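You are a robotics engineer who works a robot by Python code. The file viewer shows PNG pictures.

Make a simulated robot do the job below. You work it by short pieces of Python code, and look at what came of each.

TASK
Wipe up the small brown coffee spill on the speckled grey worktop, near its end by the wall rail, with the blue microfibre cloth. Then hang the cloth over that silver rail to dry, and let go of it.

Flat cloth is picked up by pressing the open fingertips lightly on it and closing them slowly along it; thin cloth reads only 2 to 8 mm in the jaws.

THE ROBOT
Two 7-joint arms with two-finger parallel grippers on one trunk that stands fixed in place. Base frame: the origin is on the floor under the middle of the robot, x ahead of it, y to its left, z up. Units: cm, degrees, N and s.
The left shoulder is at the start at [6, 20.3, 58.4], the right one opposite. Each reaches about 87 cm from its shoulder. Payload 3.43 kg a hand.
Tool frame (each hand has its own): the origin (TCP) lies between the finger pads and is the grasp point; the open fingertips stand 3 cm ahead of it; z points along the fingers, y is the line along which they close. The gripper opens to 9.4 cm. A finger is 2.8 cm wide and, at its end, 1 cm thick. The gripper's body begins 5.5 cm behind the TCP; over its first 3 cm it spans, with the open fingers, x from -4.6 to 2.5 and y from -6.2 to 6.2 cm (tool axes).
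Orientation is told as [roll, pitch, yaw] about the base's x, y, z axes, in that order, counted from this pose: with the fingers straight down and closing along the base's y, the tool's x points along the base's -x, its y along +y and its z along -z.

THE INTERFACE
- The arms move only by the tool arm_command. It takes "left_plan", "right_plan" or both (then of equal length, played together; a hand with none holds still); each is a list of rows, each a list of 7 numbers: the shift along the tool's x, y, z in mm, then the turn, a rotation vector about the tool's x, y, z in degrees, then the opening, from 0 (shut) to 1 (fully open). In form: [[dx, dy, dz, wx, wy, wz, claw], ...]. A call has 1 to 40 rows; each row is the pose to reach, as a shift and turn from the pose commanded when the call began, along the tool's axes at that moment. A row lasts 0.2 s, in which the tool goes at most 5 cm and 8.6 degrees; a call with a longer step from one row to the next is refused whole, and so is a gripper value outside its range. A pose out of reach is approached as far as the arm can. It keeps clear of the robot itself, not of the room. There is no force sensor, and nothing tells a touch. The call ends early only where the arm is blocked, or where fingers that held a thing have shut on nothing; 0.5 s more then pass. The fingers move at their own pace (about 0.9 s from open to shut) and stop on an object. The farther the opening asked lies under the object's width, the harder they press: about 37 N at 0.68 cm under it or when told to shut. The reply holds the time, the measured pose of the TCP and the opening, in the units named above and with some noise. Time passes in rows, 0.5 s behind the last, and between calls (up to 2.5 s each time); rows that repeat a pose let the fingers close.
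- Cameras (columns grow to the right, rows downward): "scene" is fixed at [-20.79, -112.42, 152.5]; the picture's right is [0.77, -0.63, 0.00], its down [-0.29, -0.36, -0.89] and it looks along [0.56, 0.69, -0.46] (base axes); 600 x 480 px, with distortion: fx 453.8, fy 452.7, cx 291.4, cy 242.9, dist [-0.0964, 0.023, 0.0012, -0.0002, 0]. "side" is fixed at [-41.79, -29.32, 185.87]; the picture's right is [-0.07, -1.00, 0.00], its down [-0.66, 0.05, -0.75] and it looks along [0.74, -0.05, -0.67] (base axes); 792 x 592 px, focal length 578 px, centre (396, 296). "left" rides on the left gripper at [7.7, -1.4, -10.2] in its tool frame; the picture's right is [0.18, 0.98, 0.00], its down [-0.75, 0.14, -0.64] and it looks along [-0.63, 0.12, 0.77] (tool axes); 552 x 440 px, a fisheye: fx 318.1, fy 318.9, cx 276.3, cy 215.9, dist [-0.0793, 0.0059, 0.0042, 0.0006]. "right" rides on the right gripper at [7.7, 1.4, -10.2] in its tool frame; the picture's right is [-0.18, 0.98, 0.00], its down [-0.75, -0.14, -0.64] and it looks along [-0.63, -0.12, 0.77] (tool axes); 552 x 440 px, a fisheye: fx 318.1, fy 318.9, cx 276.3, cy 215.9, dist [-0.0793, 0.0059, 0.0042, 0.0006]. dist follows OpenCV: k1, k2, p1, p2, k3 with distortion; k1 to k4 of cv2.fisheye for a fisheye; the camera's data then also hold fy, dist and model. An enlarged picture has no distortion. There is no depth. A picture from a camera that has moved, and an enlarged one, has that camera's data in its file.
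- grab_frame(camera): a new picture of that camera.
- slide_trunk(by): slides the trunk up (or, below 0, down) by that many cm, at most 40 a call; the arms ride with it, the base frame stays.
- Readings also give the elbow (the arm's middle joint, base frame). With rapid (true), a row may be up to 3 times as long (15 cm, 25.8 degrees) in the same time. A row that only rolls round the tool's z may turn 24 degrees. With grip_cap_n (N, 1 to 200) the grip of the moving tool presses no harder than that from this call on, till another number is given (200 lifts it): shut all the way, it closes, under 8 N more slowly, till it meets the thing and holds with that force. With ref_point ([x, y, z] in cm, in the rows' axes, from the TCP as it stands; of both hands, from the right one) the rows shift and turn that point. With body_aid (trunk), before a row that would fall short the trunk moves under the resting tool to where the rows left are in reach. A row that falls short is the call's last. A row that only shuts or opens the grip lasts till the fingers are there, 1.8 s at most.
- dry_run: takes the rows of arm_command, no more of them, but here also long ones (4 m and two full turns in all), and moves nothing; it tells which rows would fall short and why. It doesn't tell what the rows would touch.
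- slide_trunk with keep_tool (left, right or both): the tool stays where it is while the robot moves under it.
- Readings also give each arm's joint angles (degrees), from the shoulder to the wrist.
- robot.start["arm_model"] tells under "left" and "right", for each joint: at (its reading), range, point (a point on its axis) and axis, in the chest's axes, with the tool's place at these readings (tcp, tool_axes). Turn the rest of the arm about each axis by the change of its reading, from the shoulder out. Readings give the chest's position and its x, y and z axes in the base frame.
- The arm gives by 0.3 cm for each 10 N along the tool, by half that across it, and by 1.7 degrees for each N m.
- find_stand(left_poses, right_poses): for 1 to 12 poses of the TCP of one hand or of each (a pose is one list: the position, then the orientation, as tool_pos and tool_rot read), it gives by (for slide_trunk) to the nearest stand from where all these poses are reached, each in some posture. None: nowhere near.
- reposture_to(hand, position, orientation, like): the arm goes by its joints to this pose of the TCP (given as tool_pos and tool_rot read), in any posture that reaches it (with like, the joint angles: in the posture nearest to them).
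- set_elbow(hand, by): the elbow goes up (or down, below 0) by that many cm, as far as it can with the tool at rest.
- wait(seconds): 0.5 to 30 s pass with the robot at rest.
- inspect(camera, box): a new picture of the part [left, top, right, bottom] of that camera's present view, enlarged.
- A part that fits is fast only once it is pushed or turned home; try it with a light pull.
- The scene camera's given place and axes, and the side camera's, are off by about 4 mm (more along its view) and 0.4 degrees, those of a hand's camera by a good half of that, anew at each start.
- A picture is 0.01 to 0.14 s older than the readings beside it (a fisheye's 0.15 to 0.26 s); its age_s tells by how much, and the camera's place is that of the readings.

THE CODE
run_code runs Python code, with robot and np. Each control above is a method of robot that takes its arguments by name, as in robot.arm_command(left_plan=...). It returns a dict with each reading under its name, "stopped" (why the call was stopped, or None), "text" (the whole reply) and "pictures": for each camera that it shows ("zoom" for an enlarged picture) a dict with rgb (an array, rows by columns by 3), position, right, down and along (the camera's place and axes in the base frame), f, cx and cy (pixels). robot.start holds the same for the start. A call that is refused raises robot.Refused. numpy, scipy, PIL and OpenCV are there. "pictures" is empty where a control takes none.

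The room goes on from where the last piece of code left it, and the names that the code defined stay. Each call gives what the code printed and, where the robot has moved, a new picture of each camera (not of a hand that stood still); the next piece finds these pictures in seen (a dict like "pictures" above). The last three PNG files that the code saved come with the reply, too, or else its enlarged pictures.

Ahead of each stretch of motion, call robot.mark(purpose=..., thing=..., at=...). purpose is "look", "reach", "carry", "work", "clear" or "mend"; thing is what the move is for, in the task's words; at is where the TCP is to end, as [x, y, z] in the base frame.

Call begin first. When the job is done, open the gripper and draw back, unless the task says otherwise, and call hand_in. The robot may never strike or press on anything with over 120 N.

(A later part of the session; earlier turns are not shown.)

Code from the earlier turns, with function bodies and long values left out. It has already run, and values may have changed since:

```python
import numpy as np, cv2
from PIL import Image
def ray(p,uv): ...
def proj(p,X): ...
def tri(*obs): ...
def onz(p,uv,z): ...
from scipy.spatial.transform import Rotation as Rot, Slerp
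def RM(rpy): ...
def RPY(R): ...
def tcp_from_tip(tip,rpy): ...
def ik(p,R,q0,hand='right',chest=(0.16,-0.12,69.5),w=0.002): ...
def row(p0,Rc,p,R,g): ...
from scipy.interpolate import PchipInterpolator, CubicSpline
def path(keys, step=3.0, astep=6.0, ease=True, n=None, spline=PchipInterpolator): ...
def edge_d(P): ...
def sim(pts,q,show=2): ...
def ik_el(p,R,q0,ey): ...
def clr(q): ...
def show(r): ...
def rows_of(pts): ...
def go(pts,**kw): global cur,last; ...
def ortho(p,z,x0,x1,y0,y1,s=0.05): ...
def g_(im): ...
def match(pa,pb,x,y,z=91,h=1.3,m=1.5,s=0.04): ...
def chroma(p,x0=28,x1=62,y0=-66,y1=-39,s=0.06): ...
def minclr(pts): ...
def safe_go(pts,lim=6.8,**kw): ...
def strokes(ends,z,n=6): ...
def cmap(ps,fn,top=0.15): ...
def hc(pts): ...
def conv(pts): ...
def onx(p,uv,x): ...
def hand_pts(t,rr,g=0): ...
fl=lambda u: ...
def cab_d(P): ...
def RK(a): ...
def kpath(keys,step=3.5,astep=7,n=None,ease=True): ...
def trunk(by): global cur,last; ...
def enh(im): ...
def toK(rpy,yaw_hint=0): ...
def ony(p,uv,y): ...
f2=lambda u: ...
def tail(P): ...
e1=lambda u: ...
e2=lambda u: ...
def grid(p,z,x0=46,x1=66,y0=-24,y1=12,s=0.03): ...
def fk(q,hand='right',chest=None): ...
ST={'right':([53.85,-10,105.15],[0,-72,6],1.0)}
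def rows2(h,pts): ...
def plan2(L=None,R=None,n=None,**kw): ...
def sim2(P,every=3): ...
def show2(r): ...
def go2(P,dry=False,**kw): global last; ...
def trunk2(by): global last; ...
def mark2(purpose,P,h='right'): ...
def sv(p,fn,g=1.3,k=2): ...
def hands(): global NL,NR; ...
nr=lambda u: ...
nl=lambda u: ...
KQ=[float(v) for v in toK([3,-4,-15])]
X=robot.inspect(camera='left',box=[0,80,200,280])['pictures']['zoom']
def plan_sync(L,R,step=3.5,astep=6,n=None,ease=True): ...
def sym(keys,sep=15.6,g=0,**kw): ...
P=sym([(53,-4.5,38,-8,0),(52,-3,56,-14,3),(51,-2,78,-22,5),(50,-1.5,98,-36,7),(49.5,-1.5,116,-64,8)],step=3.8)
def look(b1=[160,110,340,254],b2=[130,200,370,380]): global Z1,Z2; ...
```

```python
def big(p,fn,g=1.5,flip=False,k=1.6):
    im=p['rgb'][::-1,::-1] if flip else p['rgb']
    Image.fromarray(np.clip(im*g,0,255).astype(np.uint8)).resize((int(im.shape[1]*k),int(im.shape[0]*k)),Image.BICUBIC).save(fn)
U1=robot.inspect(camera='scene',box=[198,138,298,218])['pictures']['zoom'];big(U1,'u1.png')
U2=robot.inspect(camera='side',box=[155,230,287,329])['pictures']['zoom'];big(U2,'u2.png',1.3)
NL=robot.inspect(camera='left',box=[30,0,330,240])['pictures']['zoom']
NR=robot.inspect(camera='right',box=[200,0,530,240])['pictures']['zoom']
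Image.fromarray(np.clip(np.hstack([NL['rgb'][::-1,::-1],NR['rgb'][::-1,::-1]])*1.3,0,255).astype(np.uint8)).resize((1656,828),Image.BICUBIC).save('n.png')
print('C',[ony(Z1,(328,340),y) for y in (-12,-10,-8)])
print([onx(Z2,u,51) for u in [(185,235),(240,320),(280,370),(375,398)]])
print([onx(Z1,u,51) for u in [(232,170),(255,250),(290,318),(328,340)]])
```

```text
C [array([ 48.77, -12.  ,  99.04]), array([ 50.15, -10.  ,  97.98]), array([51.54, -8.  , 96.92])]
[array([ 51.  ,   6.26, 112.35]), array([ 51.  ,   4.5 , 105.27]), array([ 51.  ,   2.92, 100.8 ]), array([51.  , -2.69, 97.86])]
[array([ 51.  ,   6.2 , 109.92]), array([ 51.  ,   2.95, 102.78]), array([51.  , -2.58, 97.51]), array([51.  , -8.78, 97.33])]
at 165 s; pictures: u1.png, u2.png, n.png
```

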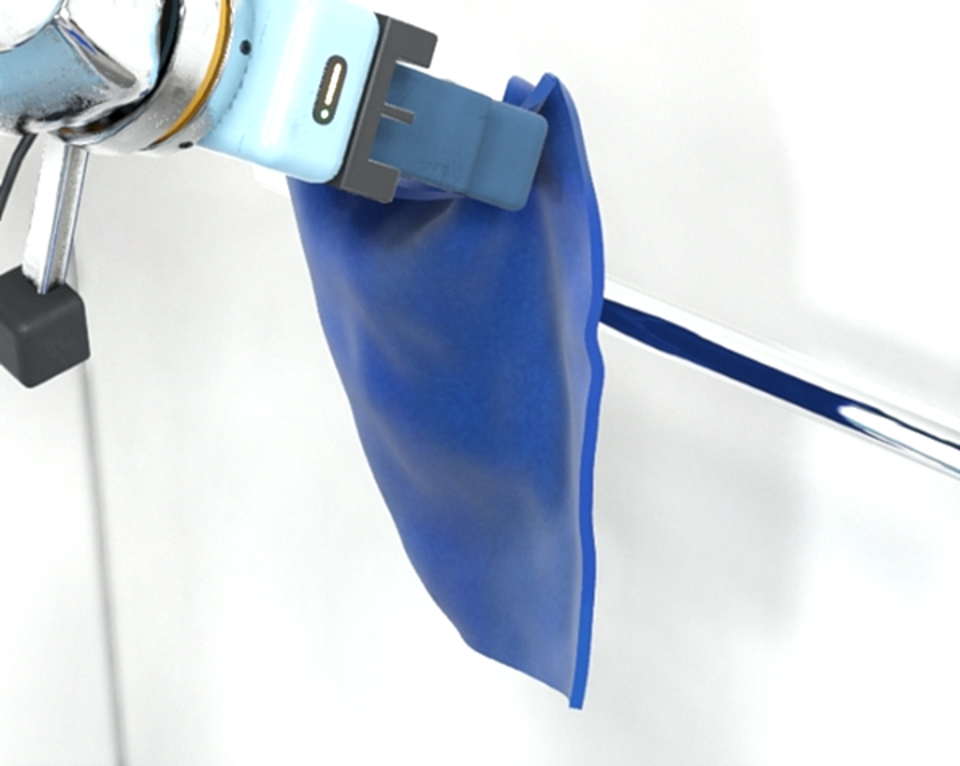

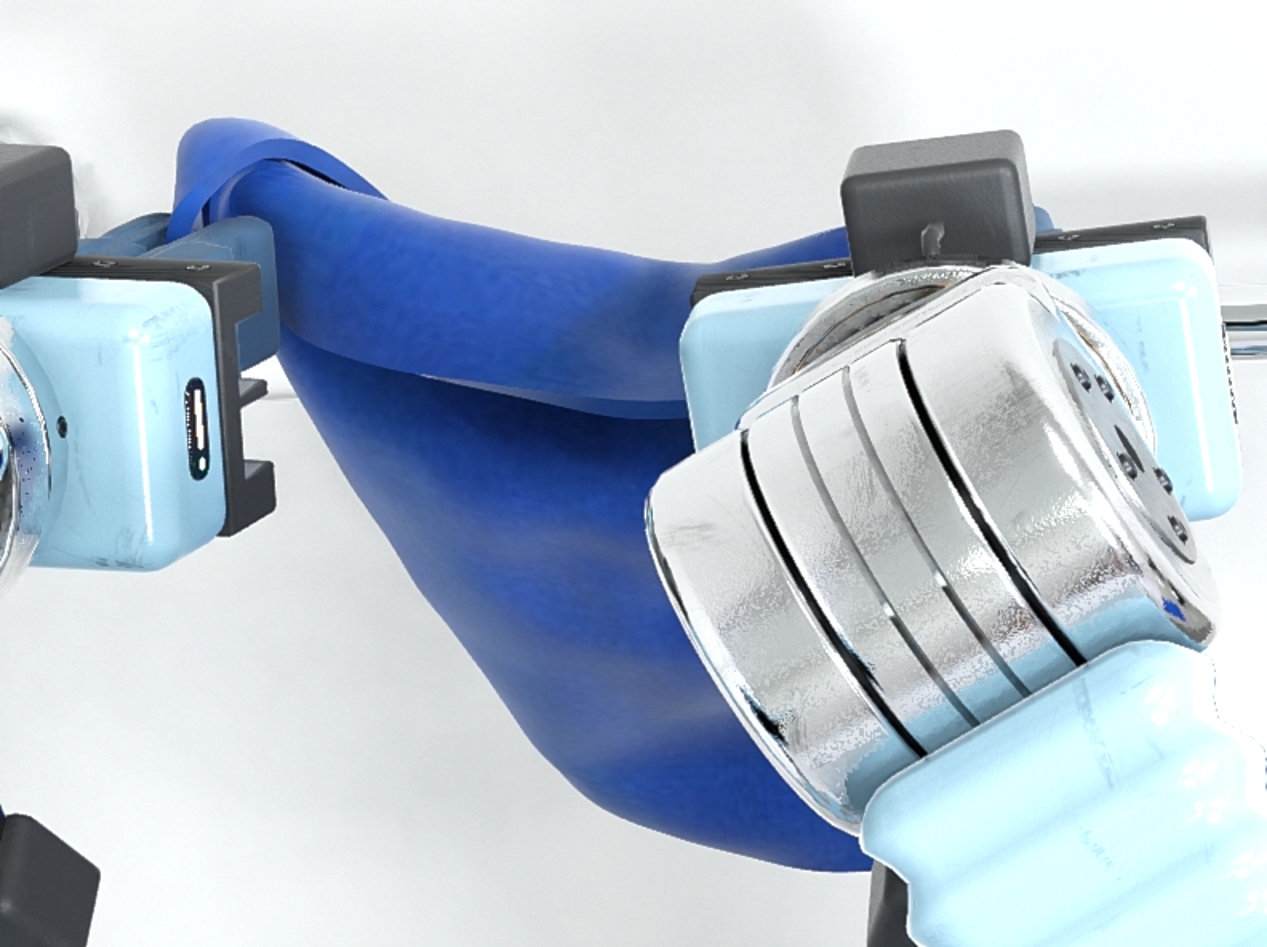

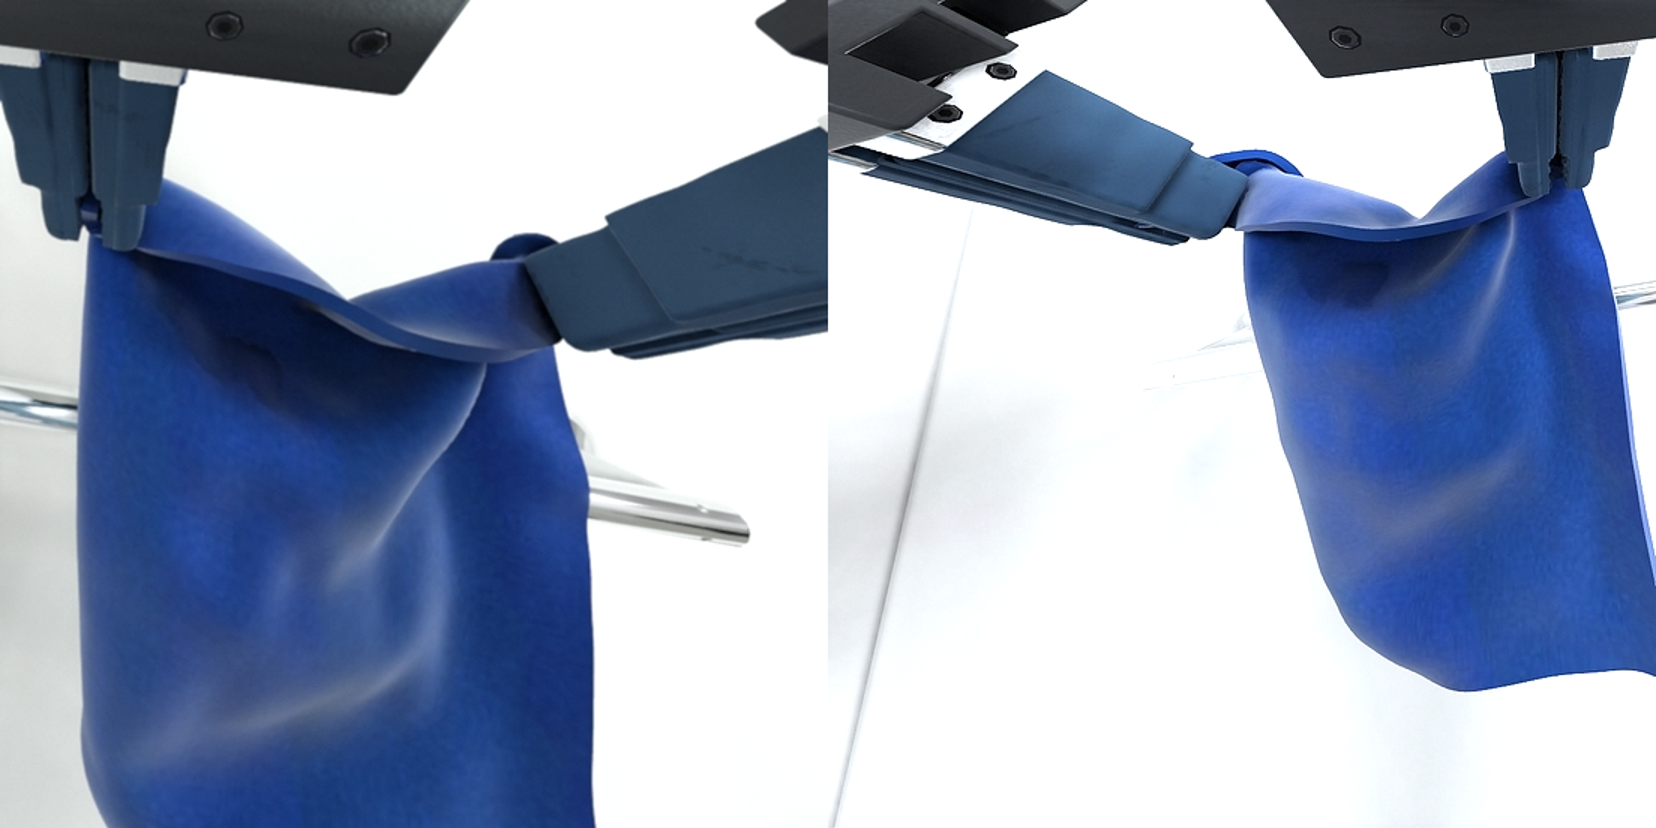

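```python
P=plan_sync(L=[([48.5,5.9,124],[-30,-80,-9],0),([49,5.6,132],[-65,-98,-10],0)],R=[([48.5,-9.3,124],[0,-80,9],0),([49,-9.3,132.3],[0,-98,10],0)],step=3,astep=7)
sim2(P,3)
from scipy.spatial.distance import cdist
def gap(P):
    g=99
    for a_,b_ in zip(P['left'][0],P['right'][0]):
        Ra=RM(a_[1]);Lp=hand_pts(*a_);Lp[-18:]-=2.8*Ra[:,1]
        g=min(g,cdist(Lp,hand_pts(*b_)).min())
    return round(g,1)
print('gap',gap(P));assert gap(P)>2.5
mark2('mend',P)
r=go2(P);look([160,60,340,204],[110,140,370,335])
```

```text
left 0 [ 49.4   6.3 116.6] [-50.  11.   4.  54. -51.  74.  31.] 0.0 el [ 12.  24. 103.] wr [ 28.   9. 126.]
left 3 [ 48.7   6.  120.9] [-53.  11.   4.  52. -56.  70.  47.] 0.0 el [ 12.  24. 103.] wr [ 26.   9. 128.]
left 6 [ 48.5   5.8 125.3] [-55.  11.   3.  50. -60.  63.  66.] 0.0 el [ 12.  24. 103.] wr [ 25.  10. 128.]
left 9 [ 48.7   5.7 129.4] [-56.  12.   2.  48. -64.  55.  84.] 0.0 el [ 12.  23. 103.] wr [ 26.  10. 129.]
left 12 [ 49.    5.6 132. ] [-56.  12.   1.  47. -67.  50.  98.] 0.0 el [ 12.  23. 103.] wr [ 26.  10. 129.]
left rows 13 max err 0.0 clr 99 ('max x', np.float64(50.2), 'rail dist', np.float64(10.9))
right 0 [ 49.4  -9.3 116.6] [-76.   9. -33.  56. -40.  70.  23.] 0.0 el [ 10. -25. 103.] wr [ 28. -12. 126.]
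right 3 [ 48.7  -9.3 120.9] [-78.   8. -32.  55. -45.  65.  24.] 0.0 el [  9. -25. 103.] wr [ 26. -13. 128.]
right 6 [ 48.5  -9.3 125.4] [-79.   8. -32.  53. -48.  58.  24.] 0.0 el [  9. -25. 104.] wr [ 25. -13. 128.]
right 9 [ 48.7  -9.3 129.6] [-78.   9. -32.  50. -50.  50.  25.] 0.0 el [ 10. -24. 104.] wr [ 26. -13. 129.]
right 12 [ 49.   -9.3 132.3] [-77.  10. -33.  48. -50.  44.  25.] 0.0 el [ 10. -24. 104.] wr [ 26. -13. 129.]
right rows 13 max err 0.0 clr 16.0 ('max x', np.float64(50.2), 'rail dist', np.float64(10.9))
gap 2.5
Traceback (most recent call last):
  File "code69", line 11, in <module>
    print('gap',gap(P));assert gap(P)>2.5
                               ^^^^^^^^^^
AssertionError
at 165 s; pictures: none, as the robot has not moved
```

```python
P=plan_sync(L=[([48.5,5.9,124],[-30,-80,-11],0),([49,5.6,132],[-65,-98,-13],0)],R=[([48.5,-9.3,124],[0,-80,11],0),([49,-9.3,132.3],[0,-98,13],0)],step=3,astep=7)
print('gap',gap(P));assert gap(P)>2.5
mark2('mend',P)
r=go2(P);look([160,60,340,204],[110,140,370,335])
```

```text
gap 3.8
t 167.8 stopped None chest [0.1, 0.04, 69.33]
left cmd [ 49.    5.6 132. ] tip [ 48.9    5.73 132.16] rot err [-0.1 -0.1  0.1] w 0.57 q [-54.2, 12.0, 1.9, 45.5, -61.9, 48.3, 93.4] el [12.59, 23.18, 103.33]
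right cmd [ 49.   -9.3 132.3] tip [ 48.99  -9.07 132.15] rot err [-0.1 -0.   0.2] w 0.63 q [-74.1, 9.1, -29.4, 48.2, -46.7, 43.3, 21.4] el [10.16, -24.41, 103.37]
at 168 s; pictures: scene, right, left, side, z1.png, z2.png
```

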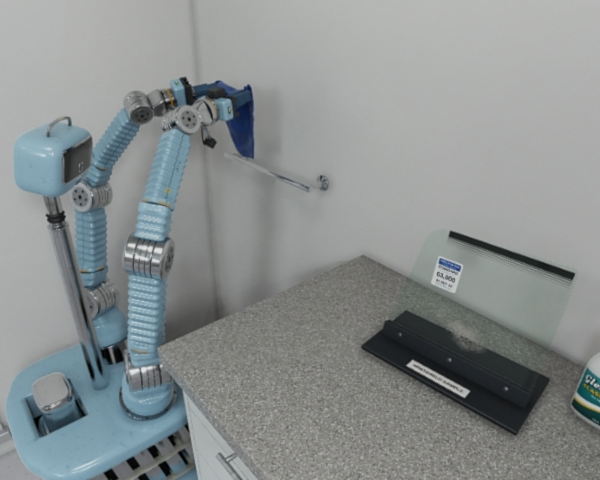

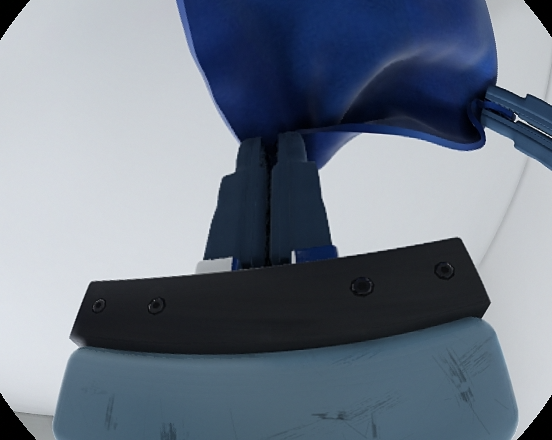

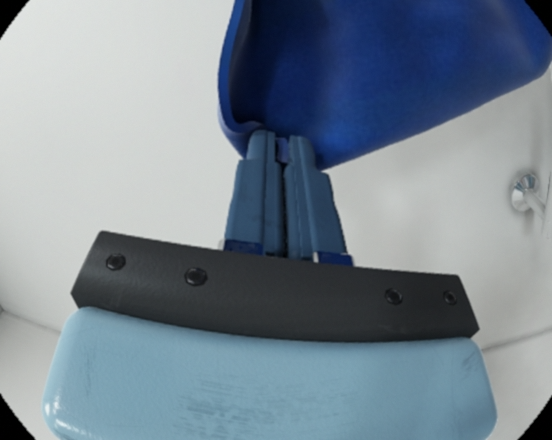

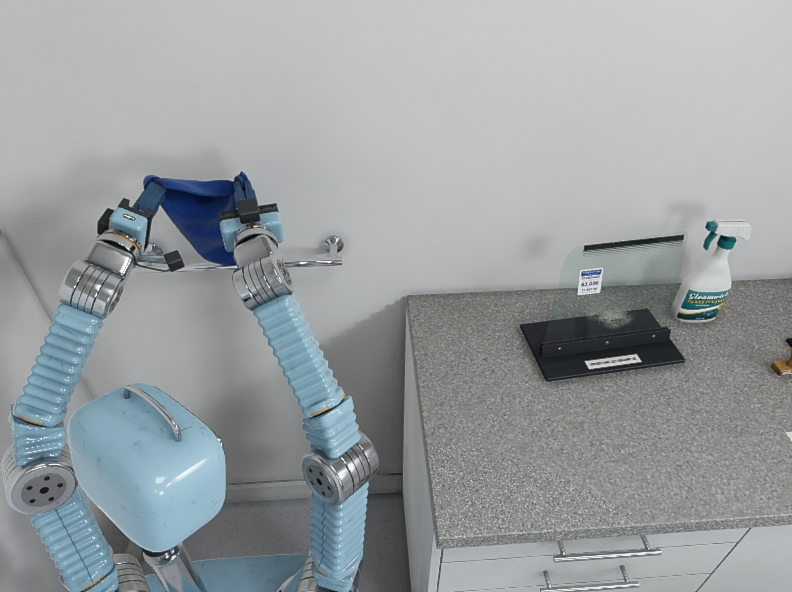

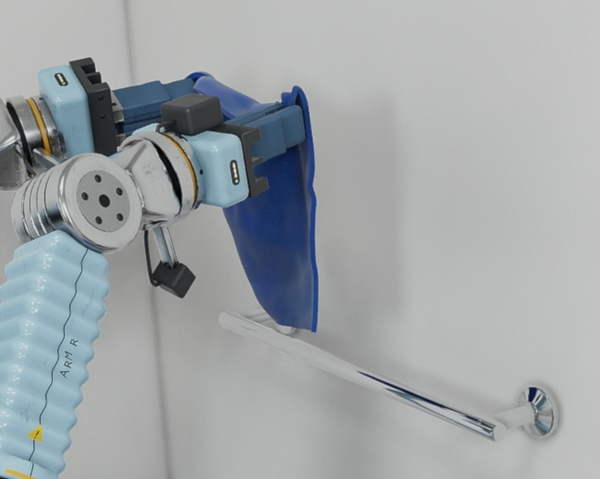

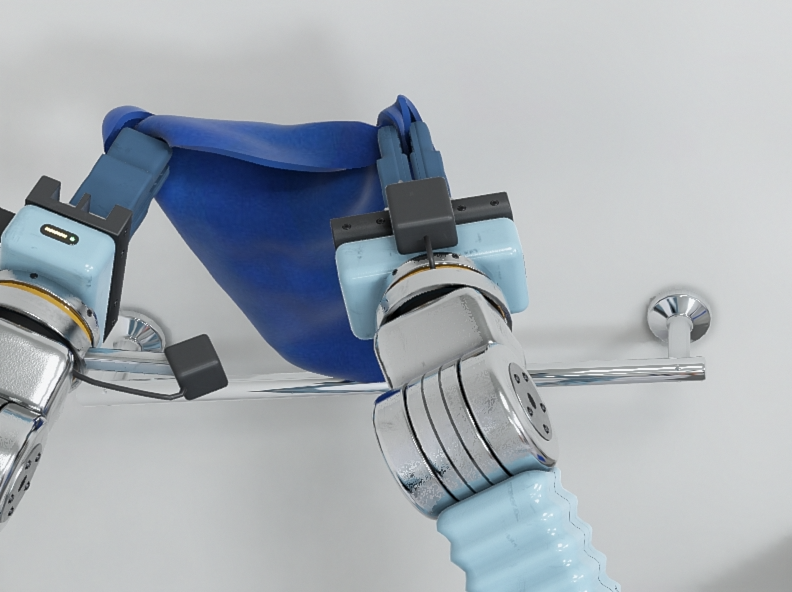

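```python
print('C',[ony(Z1,(314,331),y) for y in (-12,-10,-8)])
P=sym([(56,-1.5,132,-107,11),(60.3,-1.5,129.5,-107,10),(60.5,-1.5,124,-95,9),(60.5,-1.5,118,-80,8)],sep=15.4,step=1.8,astep=7)
# spread the left hand's roll over the first stretch
L=[([56,5.9,132],[-35,-107,-12],0),([60.3,6.2,129.5],[-8,-108,-10],0),([60.5,6.2,124],[0,-95,-9],0),([60.5,6.2,117.8],[0,-80,-8],0)]
R=[([56,-9.3,132.2],[0,-107,12],0),([60.3,-9.3,129.7],[0,-108,10],0),([60.5,-9.3,124.2],[0,-95,9],0),([60.5,-9.3,118.1],[0,-80,8],0)]
P=plan_sync(L,R,step=1.8,astep=7)
sim2(P,4);print(gap(P))
mark2('mend',P)
r=go2(P);look([190,100,360,236],[130,180,370,360])
```

```text
C [array([ 47.93, -12.  , 115.33]), array([ 49.3 , -10.  , 114.59]), array([ 50.67,  -8.  , 113.85])]
left 0 [ 49.6   5.6 132. ] [-53.  11.   1.  48. -63.  45.  93.] 0.0 el [ 12.  24. 103.] wr [ 27.  11. 128.]
left 4 [ 55.    5.8 132. ] [-47.  14.  -1.  51. -68.  31.  79.] 0.0 el [ 14.  23. 103.] wr [ 33.  11. 125.]
left 8 [ 59.6   6.2 130.6] [-42.  19.  -2.  48. -71.  26.  57.] 0.0 el [ 17.  22. 102.] wr [ 38.  10. 123.]
left 12 [ 60.5   6.2 123.7] [-41.  16.   1.  55. -64.  36.  38.] 0.0 el [ 16.  23. 102.] wr [ 37.  10. 122.]
left 16 [ 60.5   6.2 117.8] [-39.  17.   4.  54. -55.  49.  31.] 0.0 el [ 16.  23. 102.] wr [ 38.   9. 122.]
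left rows 17 max err 0.0 clr 99 ('max x', np.float64(61.1), 'rail dist', np.float64(8.1))
right 0 [ 49.6  -9.3 132.3] [-73.   9. -30.  49. -47.  41.  22.] 0.0 el [ 10. -25. 103.] wr [ 27. -15. 129.]
right 4 [ 55.   -9.3 132.2] [-66.  13. -33.  52. -45.  25.  26.] 0.0 el [ 12. -23. 103.] wr [ 33. -14. 126.]
right 8 [ 59.6  -9.3 130.8] [-58.  18. -33.  49. -41.  18.  27.] 0.0 el [ 15. -21. 103.] wr [ 38. -13. 124.]
right 12 [ 60.5  -9.3 123.9] [-61.  16. -34.  56. -40.  29.  25.] 0.0 el [ 14. -22. 103.] wr [ 37. -13. 122.]
right 16 [ 60.5  -9.3 118.1] [-59.  16. -32.  55. -33.  43.  20.] 0.0 el [ 14. -22. 103.] wr [ 38. -13. 122.]
right rows 17 max err 0.0 clr 16.4 ('max x', np.float64(61.1), 'rail dist', np.float64(8.6))
3.7
t 172.3 stopped None chest [0.14, 0.05, 69.33]
left cmd [ 60.5   6.2 117.8] tip [ 60.34   6.32 117.87] rot err [-0.1  0.   0.3] w 0.57 q [-40.3, 16.9, 2.7, 53.6, -54.6, 49.5, 30.8] el [16.18, 22.93, 102.35]
right cmd [ 60.5  -9.3 118.1] tip [ 60.4   -9.11 117.78] rot err [ 0.  -0.4 -0.2] w 0.63 q [-63.3, 15.7, -35.6, 56.8, -33.6, 41.8, 20.8] el [13.44, -22.0, 102.97]
at 173 s; pictures: scene, right, left, side, z1.png, z2.png
```

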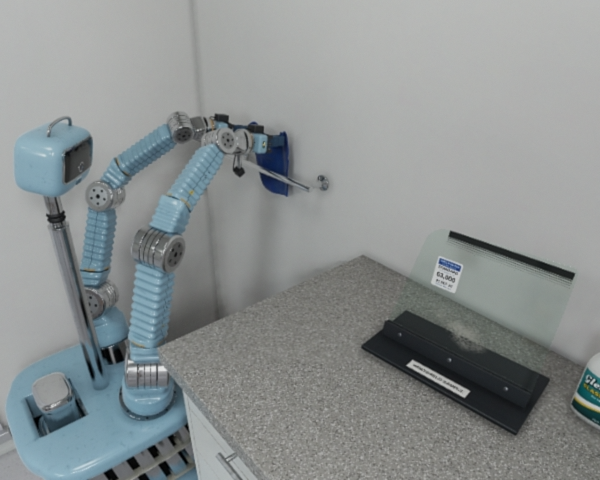

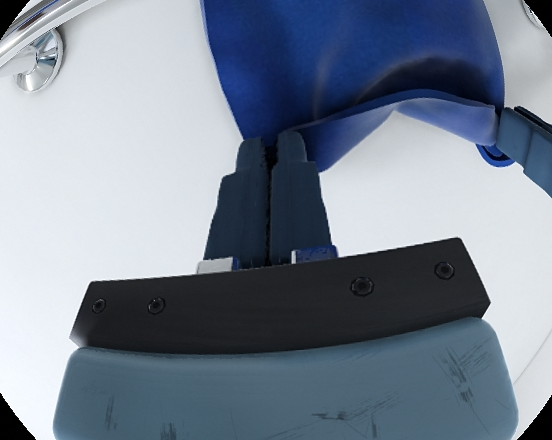

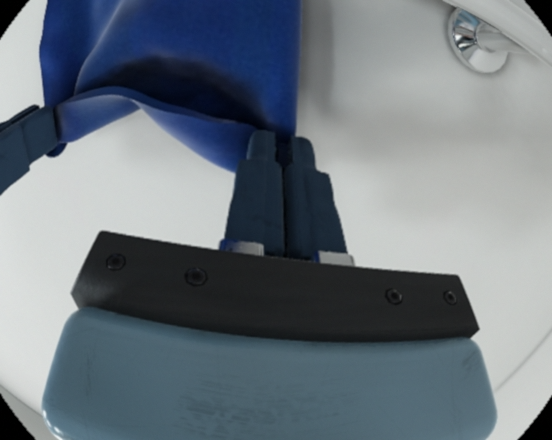

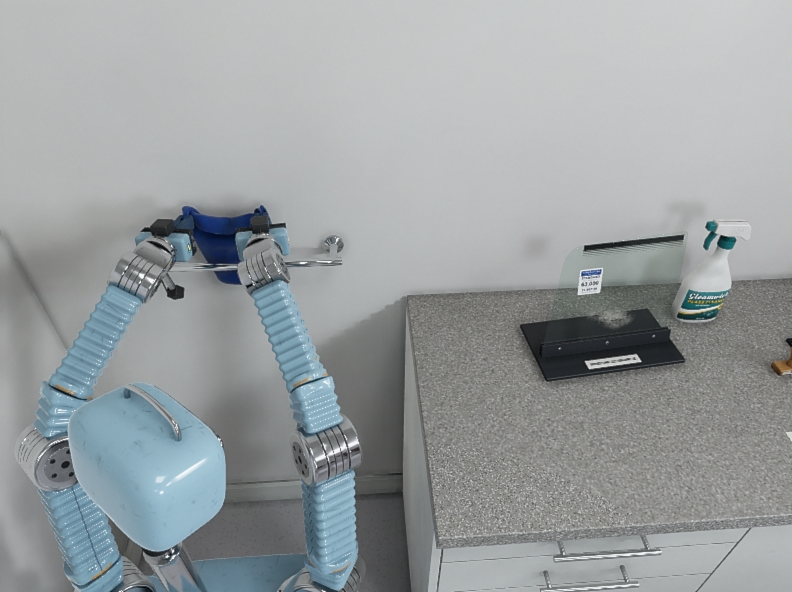

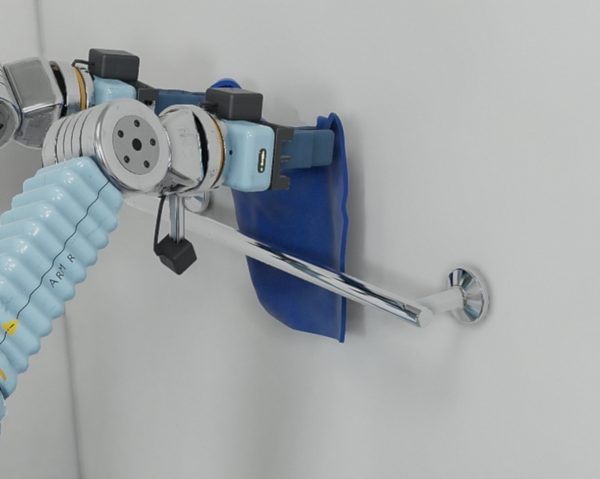

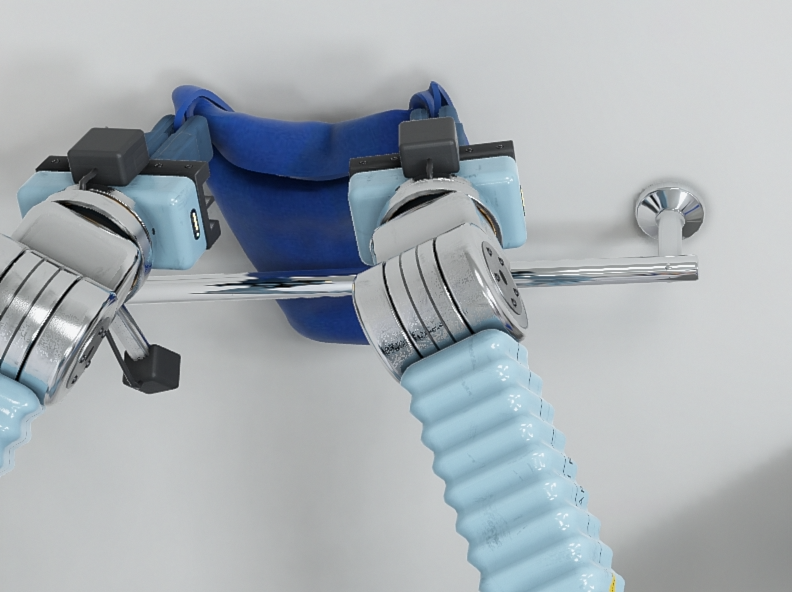

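```python
def sym(keys,g=0,**kw):
    L=[([x,6.2,z-.15],[0,p,-w],g) for x,z,p,w in keys];R=[([x,-9.3,z+.2],[0,p,w],g) for x,z,p,w in keys]
    return plan_sync(L,R,**kw)
P=sym([(59.3,114.3,-76,8),(55,113,-72,8),(51,109,-70,8),(51,105.5,-72,8)],step=1.3,astep=4)
c=sim2(P,5);assert c['right']>7.5
mark2('mend',P)
r=go2(P);look([200,135,340,247],[140,215,360,380])
def hands2():
    global NL,NR
    NL=robot.grab_frame(camera='left')['pictures']['left'];NR=robot.grab_frame(camera='right')['pictures']['right']
    Image.fromarray(np.clip(np.hstack([NL['rgb'][:280][::-1,::-1],NR['rgb'][:280][::-1,::-1]])*1.2,0,255).astype(np.uint8)).resize((1932,490),Image.BICUBIC).save('n.png')
hands2()
```

```text
left 0 [ 60.5   6.2 117.3] [-40.  17.   3.  55. -54.  49.  31.] 0.0 el [ 16.  23. 102.] wr [ 38.   9. 122.]
left 5 [ 56.8   6.2 113.4] [-42.  10.   3.  67. -55.  53.  36.] 0.0 el [ 13.  25. 103.] wr [ 35.   9. 120.]
left 10 [ 51.5   6.2 110.2] [-45.   2.   4.  80. -58.  56.  43.] 0.0 el [  9.  29. 103.] wr [ 30.   9. 118.]
left 15 [ 51.    6.2 105.4] [-44.  -2.   4.  95. -65.  48.  54.] 0.0 el [  7.  31. 102.] wr [ 29.   9. 113.]
left rows 16 max err 0.0 clr 99 ('max x', np.float64(61.0), 'rail dist', np.float64(3.8))
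right 0 [ 60.5  -9.3 117.7] [-62.  16. -35.  56. -32.  43.  19.] 0.0 el [ 14. -22. 103.] wr [ 38. -13. 122.]
right 5 [ 56.8  -9.3 113.7] [-70.   9. -36.  67. -41.  48.  27.] 0.0 el [ 11. -25. 103.] wr [ 35. -12. 120.]
right 10 [ 51.5  -9.3 110.5] [-78.  -1. -32.  81. -55.  55.  39.] 0.0 el [  8. -30. 102.] wr [ 30. -12. 118.]
right 15 [ 51.   -9.3 105.7] [-78.  -7. -30.  96. -67.  50.  51.] 0.0 el [  8. -33. 101.] wr [ 29. -12. 113.]
right rows 16 max err 0.0 clr 9.7 ('max x', np.float64(61.0), 'rail dist', np.float64(4.1))
t 176.1 stopped None chest [0.1, 0.04, 69.33]
left cmd [ 51.     6.2  105.35] tip [ 50.95   6.28 105.57] rot err [-0.1  0.   0. ] w 0.57 q [-44.0, -2.8, 3.7, 94.5, -65.1, 49.0, 53.5] el [7.3, 30.85, 102.65]
right cmd [ 51.   -9.3 105.7] tip [ 50.93  -9.12 105.59] rot err [ 0.1 -0.1 -0. ] w 0.63 q [-78.0, -6.7, -29.5, 95.8, -67.6, 50.4, 51.9] el [7.62, -33.31, 101.47]
at 177 s; pictures: scene, right, left, side, z1.png, z2.png, n.png
```

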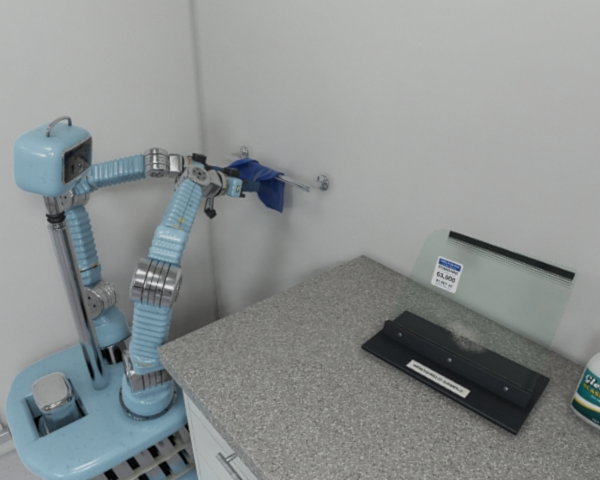

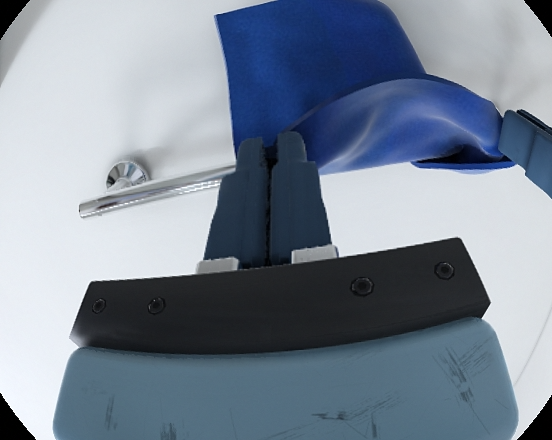

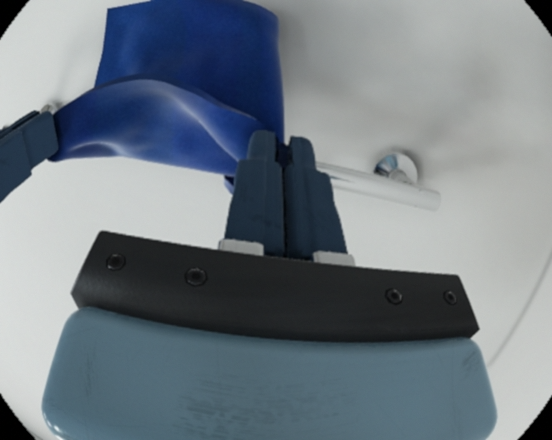

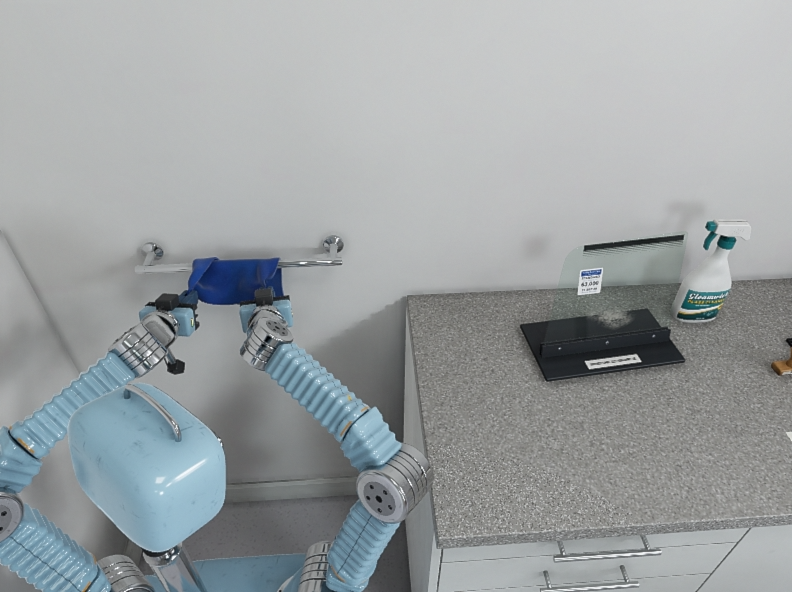

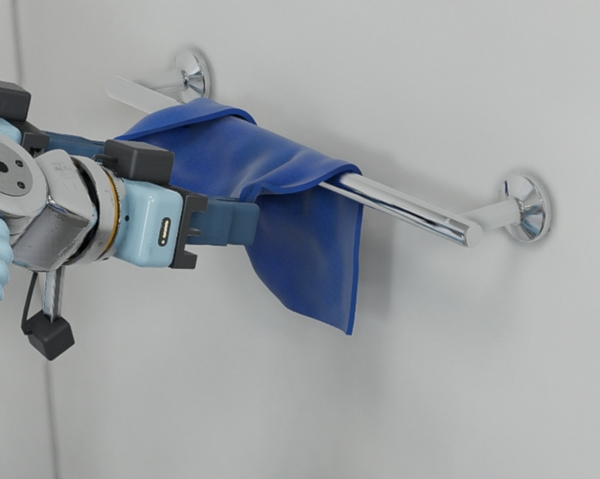

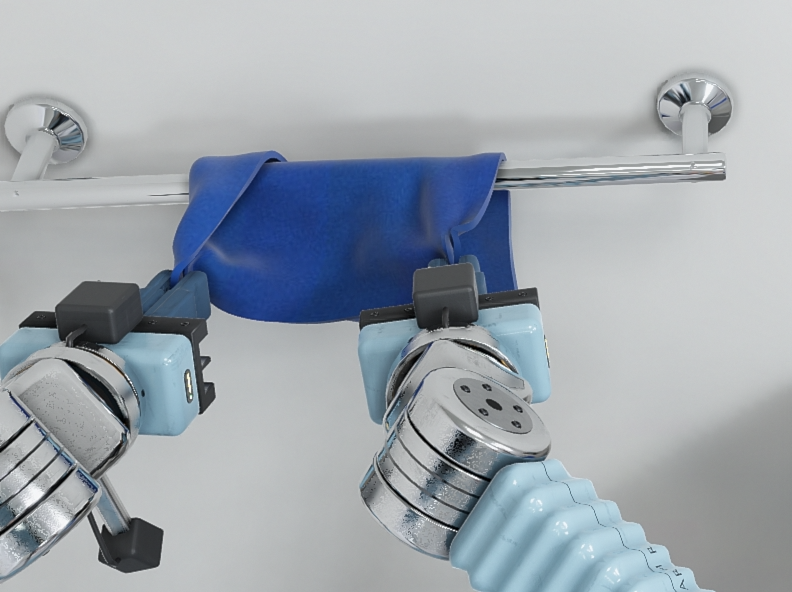

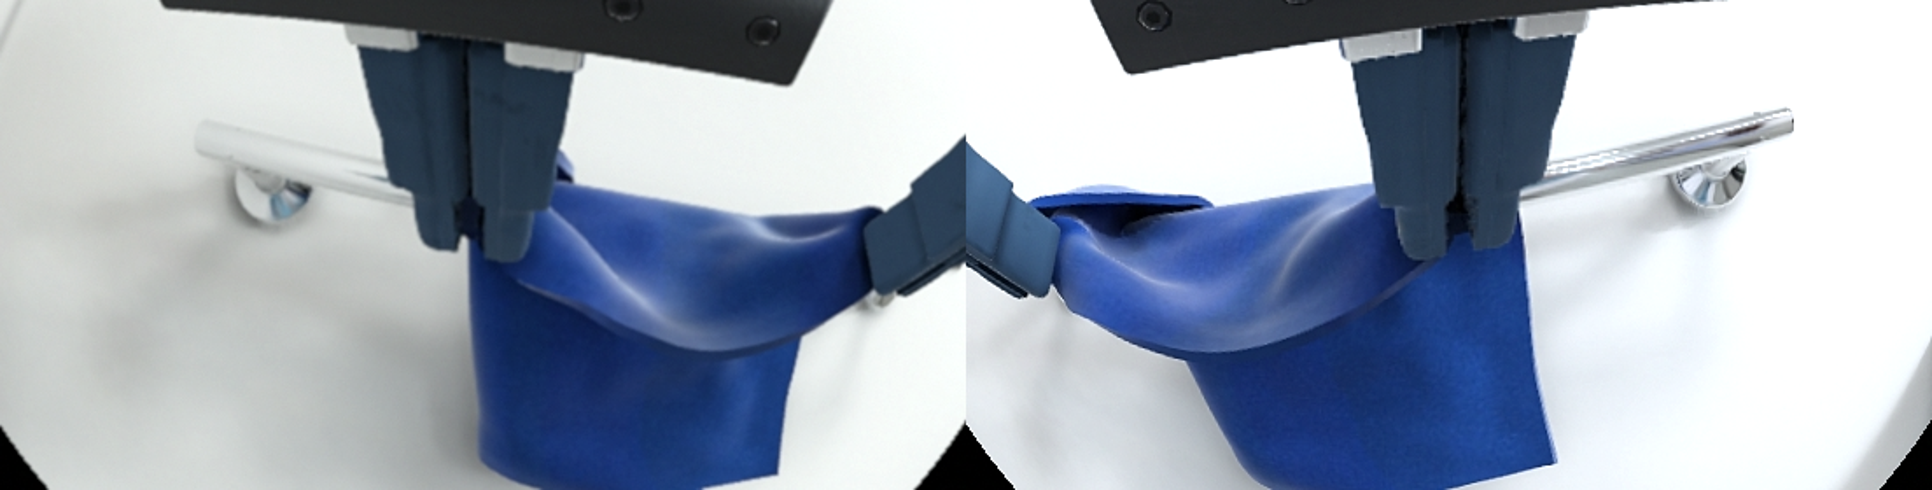

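```python
HL,HR=seen['left'],seen['right']
print('C',tri((Z1,(351,335)),(HR,(215,14)),(HL,(108,9))))
print('knee',[onx(HL,(277,16),x) for x in (58.5,59.5)],[onx(HR,(388,6),x) for x in (58.5,59.5)],[onx(Z1,(285,307),x) for x in (58.5,59.5)])
print('rail crossings: fold',onx(Z2,(191,168),57.9),'flap edge',onx(Z2,(272,157),57.9),'right edge',onx(Z2,(503,156),57.9))
print('front mid',tri((HL,(135,78)),(HR,(395,80))),tri((HL,(160,81)),(HR,(425,79))))
print(onx(Z2,(290,323),53),onx(Z2,(290,323),54))
for keys in ([(52.5,102.5,-76,8),(55.3,100,-80,8)],[(52.5,102.5,-72,8),(55.3,100,-72,8)]):
    P=sym(keys,step=1,astep=3);sim2(P,4);go2(P,dry=True)
```

```text
C (array([ 58.45, -11.04,  95.33]), [0.2, 0.25, 0.05])
knee [array([58.5 ,  3.95, 96.09]), array([59.5 ,  3.83, 95.81])] [array([58.5 ,  2.14, 95.67]), array([59.5 ,  2.67, 95.37])] [array([58.5 , -2.84, 95.06]), array([59.5 , -1.46, 94.34])]
rail crossings: fold [ 57.9    6.83 109.4 ] flap edge [ 57.9    1.98 109.96] right edge [ 57.9  -11.51 109.27]
front mid (array([ 51.28,  -2.21, 102.09]), [0.04, 0.04]) (array([ 50.97,  -0.44, 102.15]), [0.02, 0.02])
[ 53.     1.95 101.08] [ 54.     2.28 100.18]
left 0 [ 51.1   6.2 105.1] [-44.  -3.   3.  96. -66.  48.  55.] 0.0 el [  7.  31. 102.] wr [ 29.   9. 112.]
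left 4 [ 52.6   6.2 102.2] [-42.  -3.   2. 104. -78.  41.  67.] 0.0 el [  7.  31. 102.] wr [ 30.   9. 108.]
left 8 [ 55.    6.2 100. ] [-40.  -1.   0. 108. -92.  35.  81.] 0.0 el [  8.  30. 102.] wr [ 32.   9. 104.]
left 9 [55.3  6.2 99.8] [-40.  -1.   0. 108. -93.  35.  82.] 0.0 el [  8.  30. 102.] wr [ 32.   9. 104.]
left rows 10 max err 0.0 clr 99 ('max x', np.float64(55.8), 'rail dist', np.float64(5.2))
right 0 [ 51.1  -9.3 105.4] [-78.  -7. -30.  97. -68.  49.  52.] 0.0 el [  8. -33. 101.] wr [ 29. -12. 113.]
right 4 [ 52.6  -9.3 102.6] [-75.  -8. -31. 105. -79.  42.  64.] 0.0 el [  7. -34. 101.] wr [ 30. -12. 108.]
right 8 [ 55.   -9.3 100.4] [-73.  -6. -34. 109. -91.  35.  76.] 0.0 el [  8. -33. 102.] wr [ 32. -13. 105.]
right 9 [ 55.3  -9.3 100.2] [-72.  -5. -34. 109. -93.  34.  78.] 0.0 el [  8. -33. 102.] wr [ 32. -13. 104.]
right rows 10 max err 0.0 clr 9.2 ('max x', np.float64(55.8), 'rail dist', np.float64(5.0))
every row is in reach
left 0 [ 51.1   6.2 105.1] [-44.  -3.   3.  95. -66.  48.  54.] 0.0 el [  7.  31. 102.] wr [ 29.   9. 112.]
left 4 [ 52.6   6.2 102.2] [-42.  -2.   2. 100. -69.  43.  59.] 0.0 el [  8.  30. 102.] wr [ 30.   9. 109.]
left 8 [ 55.    6.2 100. ] [-41.   0.   0. 101. -73.  39.  62.] 0.0 el [  9.  30. 103.] wr [ 33.   9. 107.]
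left 9 [55.3  6.2 99.9] [-40.   1.   0. 101. -73.  39.  63.] 0.0 el [  9.  30. 103.] wr [ 33.   9. 107.]
left rows 10 max err 0.0 clr 99 ('max x', np.float64(56.0), 'rail dist', np.float64(5.2))
right 0 [ 51.1  -9.3 105.4] [-78.  -7. -30.  96. -67.  50.  52.] 0.0 el [  8. -33. 101.] wr [ 29. -12. 113.]
right 4 [ 52.6  -9.3 102.5] [-76.  -6. -32. 101. -70.  45.  56.] 0.0 el [  8. -33. 101.] wr [ 30. -12. 110.]
right 8 [ 55.   -9.3 100.4] [-74.  -3. -35. 102. -71.  39.  58.] 0.0 el [  8. -32. 102.] wr [ 33. -12. 108.]
right 9 [ 55.3  -9.3 100.2] [-74.  -3. -35. 102. -71.  38.  58.] 0.0 el [  8. -32. 102.] wr [ 33. -12. 107.]
right rows 10 max err 0.0 clr 9.6 ('max x', np.float64(56.0), 'rail dist', np.float64(5.0))
every row is in reach
at 177 s; pictures: scene, side
```

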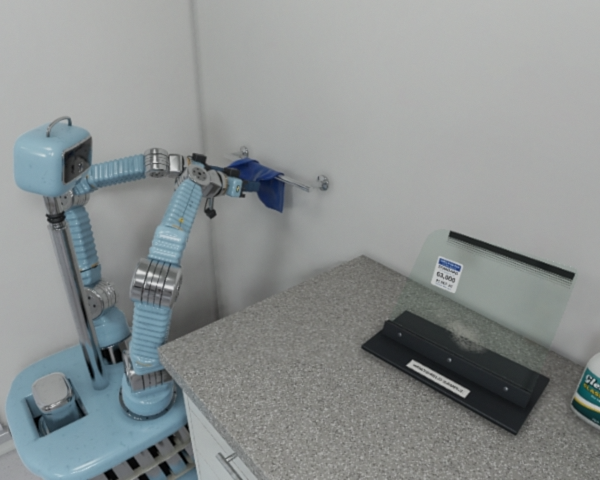

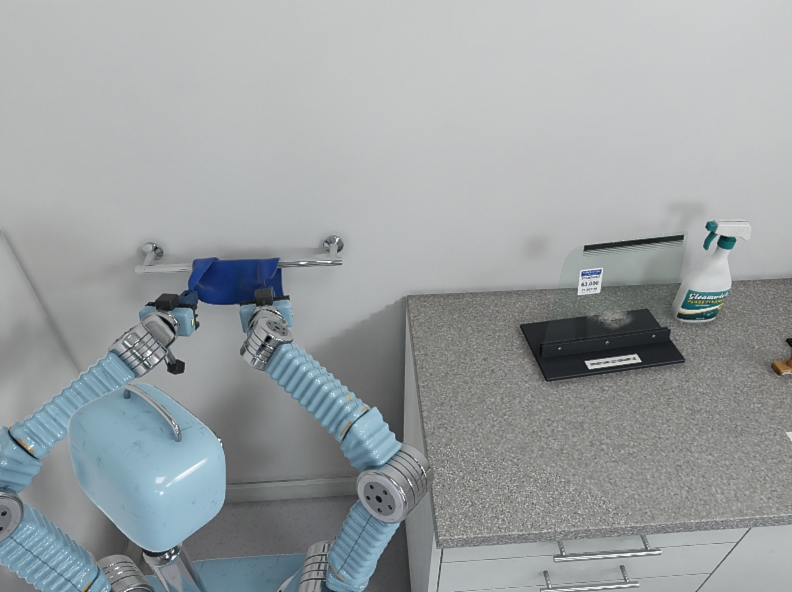

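```python
P=sym([(52.3,102.2,-76,8),(55.4,99.2,-80,8)],step=1,astep=3)
c=sim2(P,0);assert c['right']>7.5
mark2('mend',P)
r=go2(P);look([200,135,340,247],[140,215,360,380]);hands2()
```

```text
left rows 11 max err 0.0 clr 99 ('max x', np.float64(55.9), 'rail dist', np.float64(5.4))
right rows 11 max err 0.0 clr 9.0 ('max x', np.float64(55.9), 'rail dist', np.float64(5.3))
t 179.2 stopped None chest [0.11, 0.04, 69.33]
left cmd [55.4   6.2  99.05] tip [55.31  6.22 99.14] rot err [ 0.2 -0.   0.1] w 0.57 q [-38.9, -1.4, 0.8, 109.3, -94.6, 34.9, 83.6] el [8.29, 30.59, 102.43]
right cmd [55.4 -9.3 99.4] tip [55.44 -9.11 99.14] rot err [-0.1 -0.1 -0.1] w 0.63 q [-70.8, -5.1, -32.4, 110.4, -95.1, 34.4, 80.6] el [7.77, -32.88, 101.7]
at 180 s; pictures: scene, right, left, side, z1.png, z2.png, n.png
```

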